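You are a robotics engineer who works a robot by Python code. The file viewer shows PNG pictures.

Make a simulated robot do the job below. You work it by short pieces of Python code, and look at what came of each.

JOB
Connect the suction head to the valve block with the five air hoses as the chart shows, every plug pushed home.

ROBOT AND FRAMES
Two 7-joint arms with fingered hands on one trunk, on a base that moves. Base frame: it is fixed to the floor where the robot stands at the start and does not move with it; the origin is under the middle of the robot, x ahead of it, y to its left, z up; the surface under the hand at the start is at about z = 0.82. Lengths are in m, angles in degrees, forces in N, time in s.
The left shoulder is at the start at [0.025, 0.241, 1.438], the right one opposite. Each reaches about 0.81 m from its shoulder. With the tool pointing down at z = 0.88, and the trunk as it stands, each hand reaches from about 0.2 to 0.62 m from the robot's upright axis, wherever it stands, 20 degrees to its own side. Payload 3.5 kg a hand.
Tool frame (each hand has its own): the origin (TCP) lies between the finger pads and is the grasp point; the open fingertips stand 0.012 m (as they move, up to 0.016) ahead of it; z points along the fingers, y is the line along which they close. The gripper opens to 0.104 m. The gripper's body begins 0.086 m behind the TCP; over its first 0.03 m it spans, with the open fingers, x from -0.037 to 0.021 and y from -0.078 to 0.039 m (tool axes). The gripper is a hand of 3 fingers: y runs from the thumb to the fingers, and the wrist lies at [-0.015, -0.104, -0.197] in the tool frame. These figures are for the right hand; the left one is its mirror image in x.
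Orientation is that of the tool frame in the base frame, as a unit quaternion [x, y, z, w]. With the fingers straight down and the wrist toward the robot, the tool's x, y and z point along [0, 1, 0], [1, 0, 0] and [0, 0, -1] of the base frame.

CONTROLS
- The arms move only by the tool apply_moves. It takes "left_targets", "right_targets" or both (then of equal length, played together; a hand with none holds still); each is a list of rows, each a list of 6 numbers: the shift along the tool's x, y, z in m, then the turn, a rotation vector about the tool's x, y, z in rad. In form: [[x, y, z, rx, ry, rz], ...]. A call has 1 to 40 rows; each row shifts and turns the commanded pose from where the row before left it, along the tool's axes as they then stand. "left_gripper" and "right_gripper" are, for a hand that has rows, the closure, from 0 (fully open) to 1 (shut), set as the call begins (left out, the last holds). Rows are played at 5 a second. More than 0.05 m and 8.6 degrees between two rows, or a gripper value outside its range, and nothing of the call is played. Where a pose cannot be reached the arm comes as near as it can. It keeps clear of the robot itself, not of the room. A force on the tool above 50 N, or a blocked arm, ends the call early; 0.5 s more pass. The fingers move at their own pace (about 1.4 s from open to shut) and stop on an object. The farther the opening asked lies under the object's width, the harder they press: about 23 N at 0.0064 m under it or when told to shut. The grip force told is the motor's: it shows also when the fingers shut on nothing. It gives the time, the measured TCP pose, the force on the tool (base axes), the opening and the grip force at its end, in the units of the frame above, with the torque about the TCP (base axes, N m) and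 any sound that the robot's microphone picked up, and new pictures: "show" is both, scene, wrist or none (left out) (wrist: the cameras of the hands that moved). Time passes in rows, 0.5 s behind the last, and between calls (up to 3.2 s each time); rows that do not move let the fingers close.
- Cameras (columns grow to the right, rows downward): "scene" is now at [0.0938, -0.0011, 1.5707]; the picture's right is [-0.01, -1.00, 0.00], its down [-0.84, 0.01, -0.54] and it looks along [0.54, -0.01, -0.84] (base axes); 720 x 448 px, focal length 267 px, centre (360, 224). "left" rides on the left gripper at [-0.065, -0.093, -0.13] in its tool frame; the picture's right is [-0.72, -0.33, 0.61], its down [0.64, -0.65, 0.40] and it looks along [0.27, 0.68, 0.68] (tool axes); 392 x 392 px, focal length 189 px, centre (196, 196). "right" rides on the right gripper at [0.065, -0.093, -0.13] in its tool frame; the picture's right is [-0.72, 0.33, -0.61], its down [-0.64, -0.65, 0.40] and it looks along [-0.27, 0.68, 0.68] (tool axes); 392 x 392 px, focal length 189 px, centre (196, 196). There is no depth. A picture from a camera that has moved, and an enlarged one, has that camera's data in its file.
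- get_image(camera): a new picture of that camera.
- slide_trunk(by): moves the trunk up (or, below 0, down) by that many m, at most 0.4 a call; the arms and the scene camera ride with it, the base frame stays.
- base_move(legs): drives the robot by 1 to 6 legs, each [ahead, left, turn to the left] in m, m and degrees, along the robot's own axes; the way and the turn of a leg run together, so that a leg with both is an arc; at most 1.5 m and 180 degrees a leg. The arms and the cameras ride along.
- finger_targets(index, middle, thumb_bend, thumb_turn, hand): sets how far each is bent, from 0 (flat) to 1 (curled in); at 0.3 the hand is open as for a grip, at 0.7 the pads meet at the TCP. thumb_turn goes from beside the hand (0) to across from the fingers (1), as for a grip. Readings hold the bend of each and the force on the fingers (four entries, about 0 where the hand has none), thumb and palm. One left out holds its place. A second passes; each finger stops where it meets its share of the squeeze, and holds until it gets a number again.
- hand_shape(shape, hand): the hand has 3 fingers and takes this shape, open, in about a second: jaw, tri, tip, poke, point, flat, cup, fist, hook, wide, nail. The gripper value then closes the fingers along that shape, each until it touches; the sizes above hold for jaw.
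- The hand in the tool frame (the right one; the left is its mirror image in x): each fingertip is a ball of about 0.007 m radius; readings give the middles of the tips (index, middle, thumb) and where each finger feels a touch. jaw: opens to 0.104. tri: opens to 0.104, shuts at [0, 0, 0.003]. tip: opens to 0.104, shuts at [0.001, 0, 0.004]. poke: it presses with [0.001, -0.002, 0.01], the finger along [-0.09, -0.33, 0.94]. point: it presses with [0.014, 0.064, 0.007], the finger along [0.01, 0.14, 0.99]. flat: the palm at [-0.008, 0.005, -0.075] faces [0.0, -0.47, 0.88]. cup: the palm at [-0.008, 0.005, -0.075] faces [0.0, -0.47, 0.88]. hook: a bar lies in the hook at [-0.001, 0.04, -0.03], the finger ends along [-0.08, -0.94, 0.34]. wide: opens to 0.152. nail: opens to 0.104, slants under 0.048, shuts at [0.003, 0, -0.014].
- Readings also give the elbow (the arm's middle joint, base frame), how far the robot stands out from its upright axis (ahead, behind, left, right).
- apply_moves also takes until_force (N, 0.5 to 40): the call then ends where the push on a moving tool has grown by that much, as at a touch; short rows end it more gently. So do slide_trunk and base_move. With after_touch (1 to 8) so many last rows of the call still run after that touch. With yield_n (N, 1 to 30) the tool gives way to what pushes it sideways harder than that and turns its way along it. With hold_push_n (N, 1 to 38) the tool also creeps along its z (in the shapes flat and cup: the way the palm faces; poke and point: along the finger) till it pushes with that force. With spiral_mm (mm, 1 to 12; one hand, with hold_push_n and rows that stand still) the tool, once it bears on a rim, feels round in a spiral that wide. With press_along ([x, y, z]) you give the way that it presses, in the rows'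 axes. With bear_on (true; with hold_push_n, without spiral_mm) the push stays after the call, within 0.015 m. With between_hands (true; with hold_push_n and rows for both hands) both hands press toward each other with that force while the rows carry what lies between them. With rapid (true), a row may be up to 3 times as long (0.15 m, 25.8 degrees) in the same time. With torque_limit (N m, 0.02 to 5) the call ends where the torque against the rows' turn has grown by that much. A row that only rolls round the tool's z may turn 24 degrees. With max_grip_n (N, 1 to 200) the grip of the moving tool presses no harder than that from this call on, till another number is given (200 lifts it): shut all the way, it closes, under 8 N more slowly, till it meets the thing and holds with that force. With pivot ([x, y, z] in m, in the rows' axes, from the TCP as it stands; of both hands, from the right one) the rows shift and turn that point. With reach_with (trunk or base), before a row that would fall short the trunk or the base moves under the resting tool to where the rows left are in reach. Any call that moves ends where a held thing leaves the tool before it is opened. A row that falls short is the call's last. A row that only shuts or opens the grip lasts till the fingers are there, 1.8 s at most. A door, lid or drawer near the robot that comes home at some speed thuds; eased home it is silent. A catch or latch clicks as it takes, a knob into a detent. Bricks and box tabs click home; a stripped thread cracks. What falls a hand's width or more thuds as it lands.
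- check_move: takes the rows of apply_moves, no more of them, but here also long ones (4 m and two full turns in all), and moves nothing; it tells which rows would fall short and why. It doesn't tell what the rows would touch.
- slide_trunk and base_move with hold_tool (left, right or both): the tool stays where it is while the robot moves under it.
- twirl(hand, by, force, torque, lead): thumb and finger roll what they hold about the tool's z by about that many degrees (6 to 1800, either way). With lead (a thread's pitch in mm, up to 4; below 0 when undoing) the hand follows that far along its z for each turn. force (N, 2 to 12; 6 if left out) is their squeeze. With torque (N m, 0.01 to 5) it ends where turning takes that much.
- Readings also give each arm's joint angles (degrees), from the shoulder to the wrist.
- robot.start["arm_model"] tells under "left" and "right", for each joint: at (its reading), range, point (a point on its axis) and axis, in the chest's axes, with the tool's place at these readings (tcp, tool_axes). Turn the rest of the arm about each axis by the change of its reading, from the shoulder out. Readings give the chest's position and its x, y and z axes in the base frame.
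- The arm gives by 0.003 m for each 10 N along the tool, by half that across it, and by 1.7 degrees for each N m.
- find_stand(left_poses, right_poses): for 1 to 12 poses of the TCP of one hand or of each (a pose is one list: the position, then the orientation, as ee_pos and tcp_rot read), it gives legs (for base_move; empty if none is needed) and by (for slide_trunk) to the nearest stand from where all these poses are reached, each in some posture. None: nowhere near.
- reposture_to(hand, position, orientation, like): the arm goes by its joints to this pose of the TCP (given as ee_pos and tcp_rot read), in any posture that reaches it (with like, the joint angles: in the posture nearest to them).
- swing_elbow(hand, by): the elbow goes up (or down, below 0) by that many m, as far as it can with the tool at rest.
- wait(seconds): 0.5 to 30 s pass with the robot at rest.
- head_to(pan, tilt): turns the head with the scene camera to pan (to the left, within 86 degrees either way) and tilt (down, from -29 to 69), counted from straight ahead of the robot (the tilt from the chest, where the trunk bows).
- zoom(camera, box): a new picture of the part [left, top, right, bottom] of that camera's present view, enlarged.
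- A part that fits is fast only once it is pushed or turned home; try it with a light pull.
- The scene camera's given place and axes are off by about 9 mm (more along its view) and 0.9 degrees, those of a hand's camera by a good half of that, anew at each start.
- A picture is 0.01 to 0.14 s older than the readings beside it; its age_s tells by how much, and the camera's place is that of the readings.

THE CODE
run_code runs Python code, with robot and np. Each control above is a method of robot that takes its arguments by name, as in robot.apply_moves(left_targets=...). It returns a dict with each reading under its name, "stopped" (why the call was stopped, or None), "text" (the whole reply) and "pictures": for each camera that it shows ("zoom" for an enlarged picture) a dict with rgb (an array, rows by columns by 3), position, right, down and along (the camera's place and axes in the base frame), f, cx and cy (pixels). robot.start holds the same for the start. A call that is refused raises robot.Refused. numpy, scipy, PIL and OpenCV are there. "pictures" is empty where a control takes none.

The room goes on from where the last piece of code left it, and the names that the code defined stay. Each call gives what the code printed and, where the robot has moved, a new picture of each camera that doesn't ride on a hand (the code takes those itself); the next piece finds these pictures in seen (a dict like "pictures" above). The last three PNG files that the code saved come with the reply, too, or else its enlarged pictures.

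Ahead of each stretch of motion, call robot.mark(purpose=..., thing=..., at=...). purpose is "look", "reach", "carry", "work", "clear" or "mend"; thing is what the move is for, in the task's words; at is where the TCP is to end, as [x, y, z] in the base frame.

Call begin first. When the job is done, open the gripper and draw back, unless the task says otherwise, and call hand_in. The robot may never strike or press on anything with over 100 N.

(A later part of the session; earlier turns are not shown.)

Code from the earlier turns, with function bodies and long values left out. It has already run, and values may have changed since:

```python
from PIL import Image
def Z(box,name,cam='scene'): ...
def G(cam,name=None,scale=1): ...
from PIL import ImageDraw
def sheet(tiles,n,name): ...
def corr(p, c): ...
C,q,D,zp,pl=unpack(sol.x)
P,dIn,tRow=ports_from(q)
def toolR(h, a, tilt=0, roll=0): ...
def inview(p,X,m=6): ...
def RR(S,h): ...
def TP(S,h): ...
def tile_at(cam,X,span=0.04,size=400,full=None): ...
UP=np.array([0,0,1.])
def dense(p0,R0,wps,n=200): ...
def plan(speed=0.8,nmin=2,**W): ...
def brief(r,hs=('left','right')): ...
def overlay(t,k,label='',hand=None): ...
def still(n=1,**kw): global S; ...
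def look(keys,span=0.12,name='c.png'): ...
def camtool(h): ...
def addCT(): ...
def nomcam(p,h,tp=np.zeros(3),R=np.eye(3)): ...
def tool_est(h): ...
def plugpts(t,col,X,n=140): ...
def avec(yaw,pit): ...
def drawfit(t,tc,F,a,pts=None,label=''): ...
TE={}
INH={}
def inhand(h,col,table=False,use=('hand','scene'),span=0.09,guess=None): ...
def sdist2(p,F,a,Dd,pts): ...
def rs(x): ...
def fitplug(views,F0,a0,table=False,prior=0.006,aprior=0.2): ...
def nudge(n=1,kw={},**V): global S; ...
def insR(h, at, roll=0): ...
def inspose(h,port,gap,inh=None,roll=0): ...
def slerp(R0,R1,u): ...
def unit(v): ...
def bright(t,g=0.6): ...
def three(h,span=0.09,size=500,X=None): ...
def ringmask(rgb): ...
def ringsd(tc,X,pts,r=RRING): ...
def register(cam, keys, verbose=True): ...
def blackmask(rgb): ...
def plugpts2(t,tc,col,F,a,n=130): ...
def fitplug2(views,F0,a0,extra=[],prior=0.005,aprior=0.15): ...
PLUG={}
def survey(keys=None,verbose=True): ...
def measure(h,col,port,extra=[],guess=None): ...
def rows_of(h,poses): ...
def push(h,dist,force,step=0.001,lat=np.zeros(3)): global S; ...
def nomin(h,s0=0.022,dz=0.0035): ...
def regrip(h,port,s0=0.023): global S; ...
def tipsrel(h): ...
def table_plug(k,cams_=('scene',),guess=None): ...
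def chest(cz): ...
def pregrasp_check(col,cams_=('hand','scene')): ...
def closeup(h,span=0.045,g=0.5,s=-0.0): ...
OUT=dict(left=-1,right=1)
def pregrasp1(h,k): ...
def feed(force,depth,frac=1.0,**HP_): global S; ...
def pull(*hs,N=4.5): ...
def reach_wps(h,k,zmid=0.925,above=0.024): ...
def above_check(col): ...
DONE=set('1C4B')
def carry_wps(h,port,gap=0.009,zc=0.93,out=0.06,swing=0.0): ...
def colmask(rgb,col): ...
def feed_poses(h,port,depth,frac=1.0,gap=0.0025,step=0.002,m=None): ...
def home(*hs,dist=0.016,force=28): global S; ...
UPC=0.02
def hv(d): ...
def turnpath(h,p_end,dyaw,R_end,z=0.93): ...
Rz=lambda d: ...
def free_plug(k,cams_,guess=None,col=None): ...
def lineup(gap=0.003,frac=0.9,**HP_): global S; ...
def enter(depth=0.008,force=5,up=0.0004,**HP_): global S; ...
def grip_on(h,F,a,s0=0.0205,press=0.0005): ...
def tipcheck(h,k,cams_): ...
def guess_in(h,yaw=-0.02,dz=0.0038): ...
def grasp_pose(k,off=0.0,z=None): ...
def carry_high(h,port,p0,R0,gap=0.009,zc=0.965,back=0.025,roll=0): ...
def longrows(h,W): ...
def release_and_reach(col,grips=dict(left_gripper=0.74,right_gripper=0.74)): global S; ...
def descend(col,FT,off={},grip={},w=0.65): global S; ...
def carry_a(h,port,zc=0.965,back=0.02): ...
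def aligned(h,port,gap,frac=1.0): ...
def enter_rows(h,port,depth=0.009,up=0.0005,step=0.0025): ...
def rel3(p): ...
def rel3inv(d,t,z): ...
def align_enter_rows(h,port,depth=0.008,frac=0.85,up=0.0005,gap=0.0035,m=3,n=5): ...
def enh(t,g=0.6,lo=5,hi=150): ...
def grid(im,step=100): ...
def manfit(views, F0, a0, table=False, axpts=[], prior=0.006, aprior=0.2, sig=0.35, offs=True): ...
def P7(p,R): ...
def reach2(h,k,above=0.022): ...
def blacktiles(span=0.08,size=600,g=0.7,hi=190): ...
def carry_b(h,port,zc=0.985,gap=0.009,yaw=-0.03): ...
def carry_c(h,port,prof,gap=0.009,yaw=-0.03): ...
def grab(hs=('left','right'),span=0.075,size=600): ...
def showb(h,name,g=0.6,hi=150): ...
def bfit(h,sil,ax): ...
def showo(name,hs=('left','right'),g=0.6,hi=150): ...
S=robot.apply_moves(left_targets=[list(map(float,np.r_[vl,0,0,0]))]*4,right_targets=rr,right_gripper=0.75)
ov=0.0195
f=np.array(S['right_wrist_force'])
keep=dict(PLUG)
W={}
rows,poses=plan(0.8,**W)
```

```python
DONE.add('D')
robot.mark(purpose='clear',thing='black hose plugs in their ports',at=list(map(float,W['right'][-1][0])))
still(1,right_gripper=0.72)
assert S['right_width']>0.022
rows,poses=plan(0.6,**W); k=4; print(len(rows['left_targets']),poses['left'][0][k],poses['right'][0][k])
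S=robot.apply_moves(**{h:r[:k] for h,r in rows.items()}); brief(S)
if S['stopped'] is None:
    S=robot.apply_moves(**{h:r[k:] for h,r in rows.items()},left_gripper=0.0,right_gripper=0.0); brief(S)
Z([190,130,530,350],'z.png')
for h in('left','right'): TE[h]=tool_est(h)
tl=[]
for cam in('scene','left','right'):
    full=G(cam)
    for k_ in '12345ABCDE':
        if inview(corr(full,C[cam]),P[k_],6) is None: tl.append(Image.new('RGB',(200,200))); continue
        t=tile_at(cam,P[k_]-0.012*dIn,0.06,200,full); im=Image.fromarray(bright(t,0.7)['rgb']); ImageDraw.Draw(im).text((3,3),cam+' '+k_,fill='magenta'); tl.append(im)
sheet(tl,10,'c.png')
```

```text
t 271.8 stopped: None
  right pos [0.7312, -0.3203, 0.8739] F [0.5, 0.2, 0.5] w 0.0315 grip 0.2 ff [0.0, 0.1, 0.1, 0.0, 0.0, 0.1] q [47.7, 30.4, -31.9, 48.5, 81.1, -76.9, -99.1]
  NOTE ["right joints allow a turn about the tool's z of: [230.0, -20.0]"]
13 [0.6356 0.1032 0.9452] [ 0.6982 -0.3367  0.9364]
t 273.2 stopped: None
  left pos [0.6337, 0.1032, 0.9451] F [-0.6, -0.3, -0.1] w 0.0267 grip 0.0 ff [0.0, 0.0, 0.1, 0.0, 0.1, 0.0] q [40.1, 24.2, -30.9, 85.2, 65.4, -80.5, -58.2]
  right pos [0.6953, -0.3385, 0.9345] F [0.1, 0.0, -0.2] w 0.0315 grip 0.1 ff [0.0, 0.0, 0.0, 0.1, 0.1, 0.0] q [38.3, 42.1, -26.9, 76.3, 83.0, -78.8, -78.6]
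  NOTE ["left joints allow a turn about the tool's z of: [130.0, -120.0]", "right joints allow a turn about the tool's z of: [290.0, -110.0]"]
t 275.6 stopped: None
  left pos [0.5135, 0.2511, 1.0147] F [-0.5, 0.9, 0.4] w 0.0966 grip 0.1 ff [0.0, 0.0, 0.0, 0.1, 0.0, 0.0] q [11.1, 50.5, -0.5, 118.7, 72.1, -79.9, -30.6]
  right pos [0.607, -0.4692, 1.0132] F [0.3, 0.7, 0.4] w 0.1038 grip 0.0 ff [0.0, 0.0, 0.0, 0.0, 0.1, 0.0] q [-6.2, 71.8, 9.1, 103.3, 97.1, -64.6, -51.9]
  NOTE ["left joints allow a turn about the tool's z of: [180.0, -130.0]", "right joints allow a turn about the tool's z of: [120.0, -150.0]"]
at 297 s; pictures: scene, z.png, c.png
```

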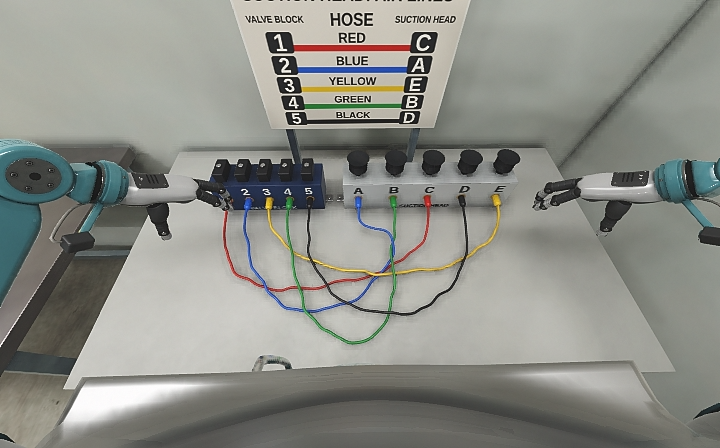

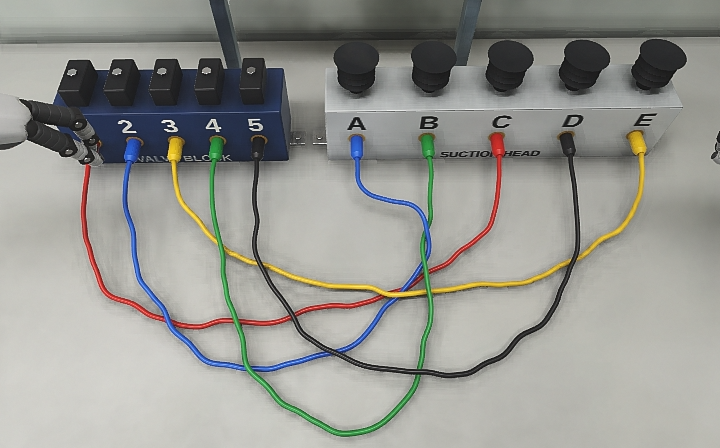

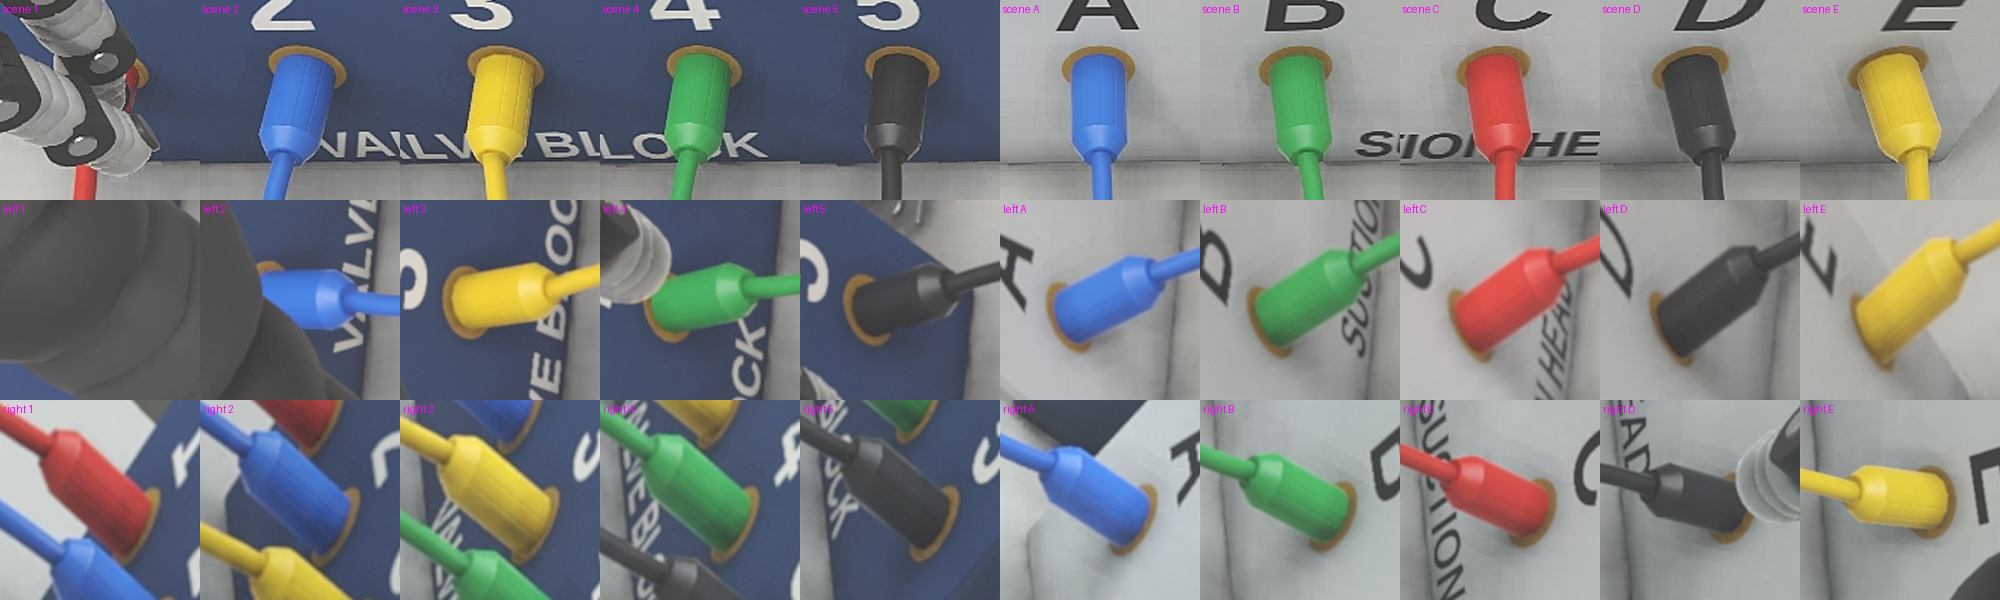

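```python
Z([200,0,520,230],'z.png')
tl=[]
for cam,ks in(('right','12345'),('left','ABCDE')):
    full=G(cam)
    for k_ in ks:
        t=tile_at(cam,P[k_]-0.010*dIn,0.055,320,full); im=Image.fromarray(bright(t,0.7)['rgb']); ImageDraw.Draw(im).text((3,3),cam+' '+k_,fill='magenta'); tl.append(im)
sheet(tl,5,'c.png')
```

```text
at 306 s; pictures: z.png, c.png
```

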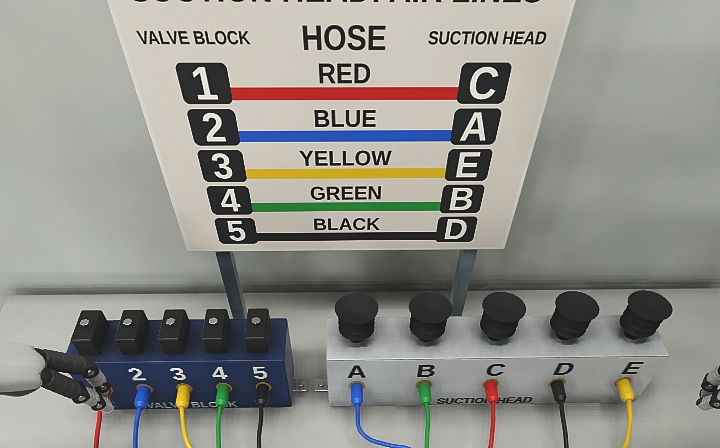

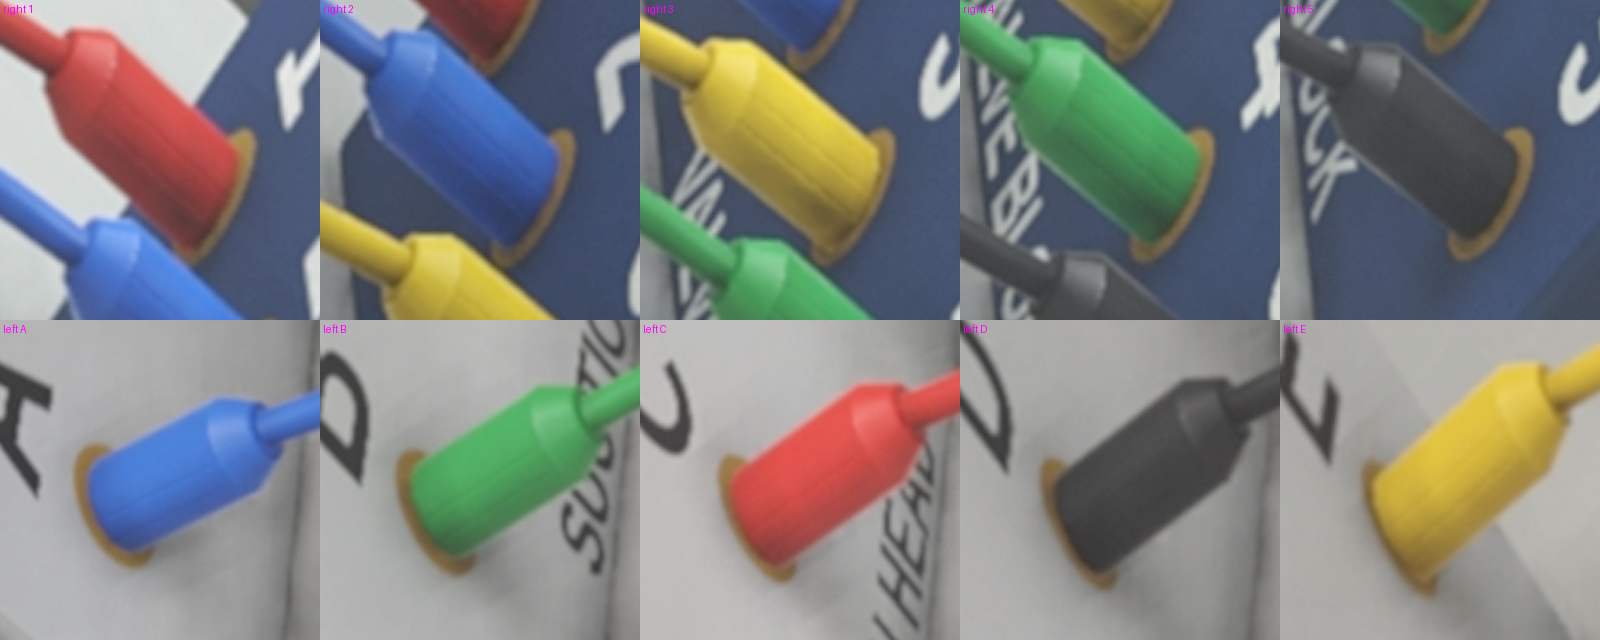

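Request:
hand_in()

```text
Handed in.
```

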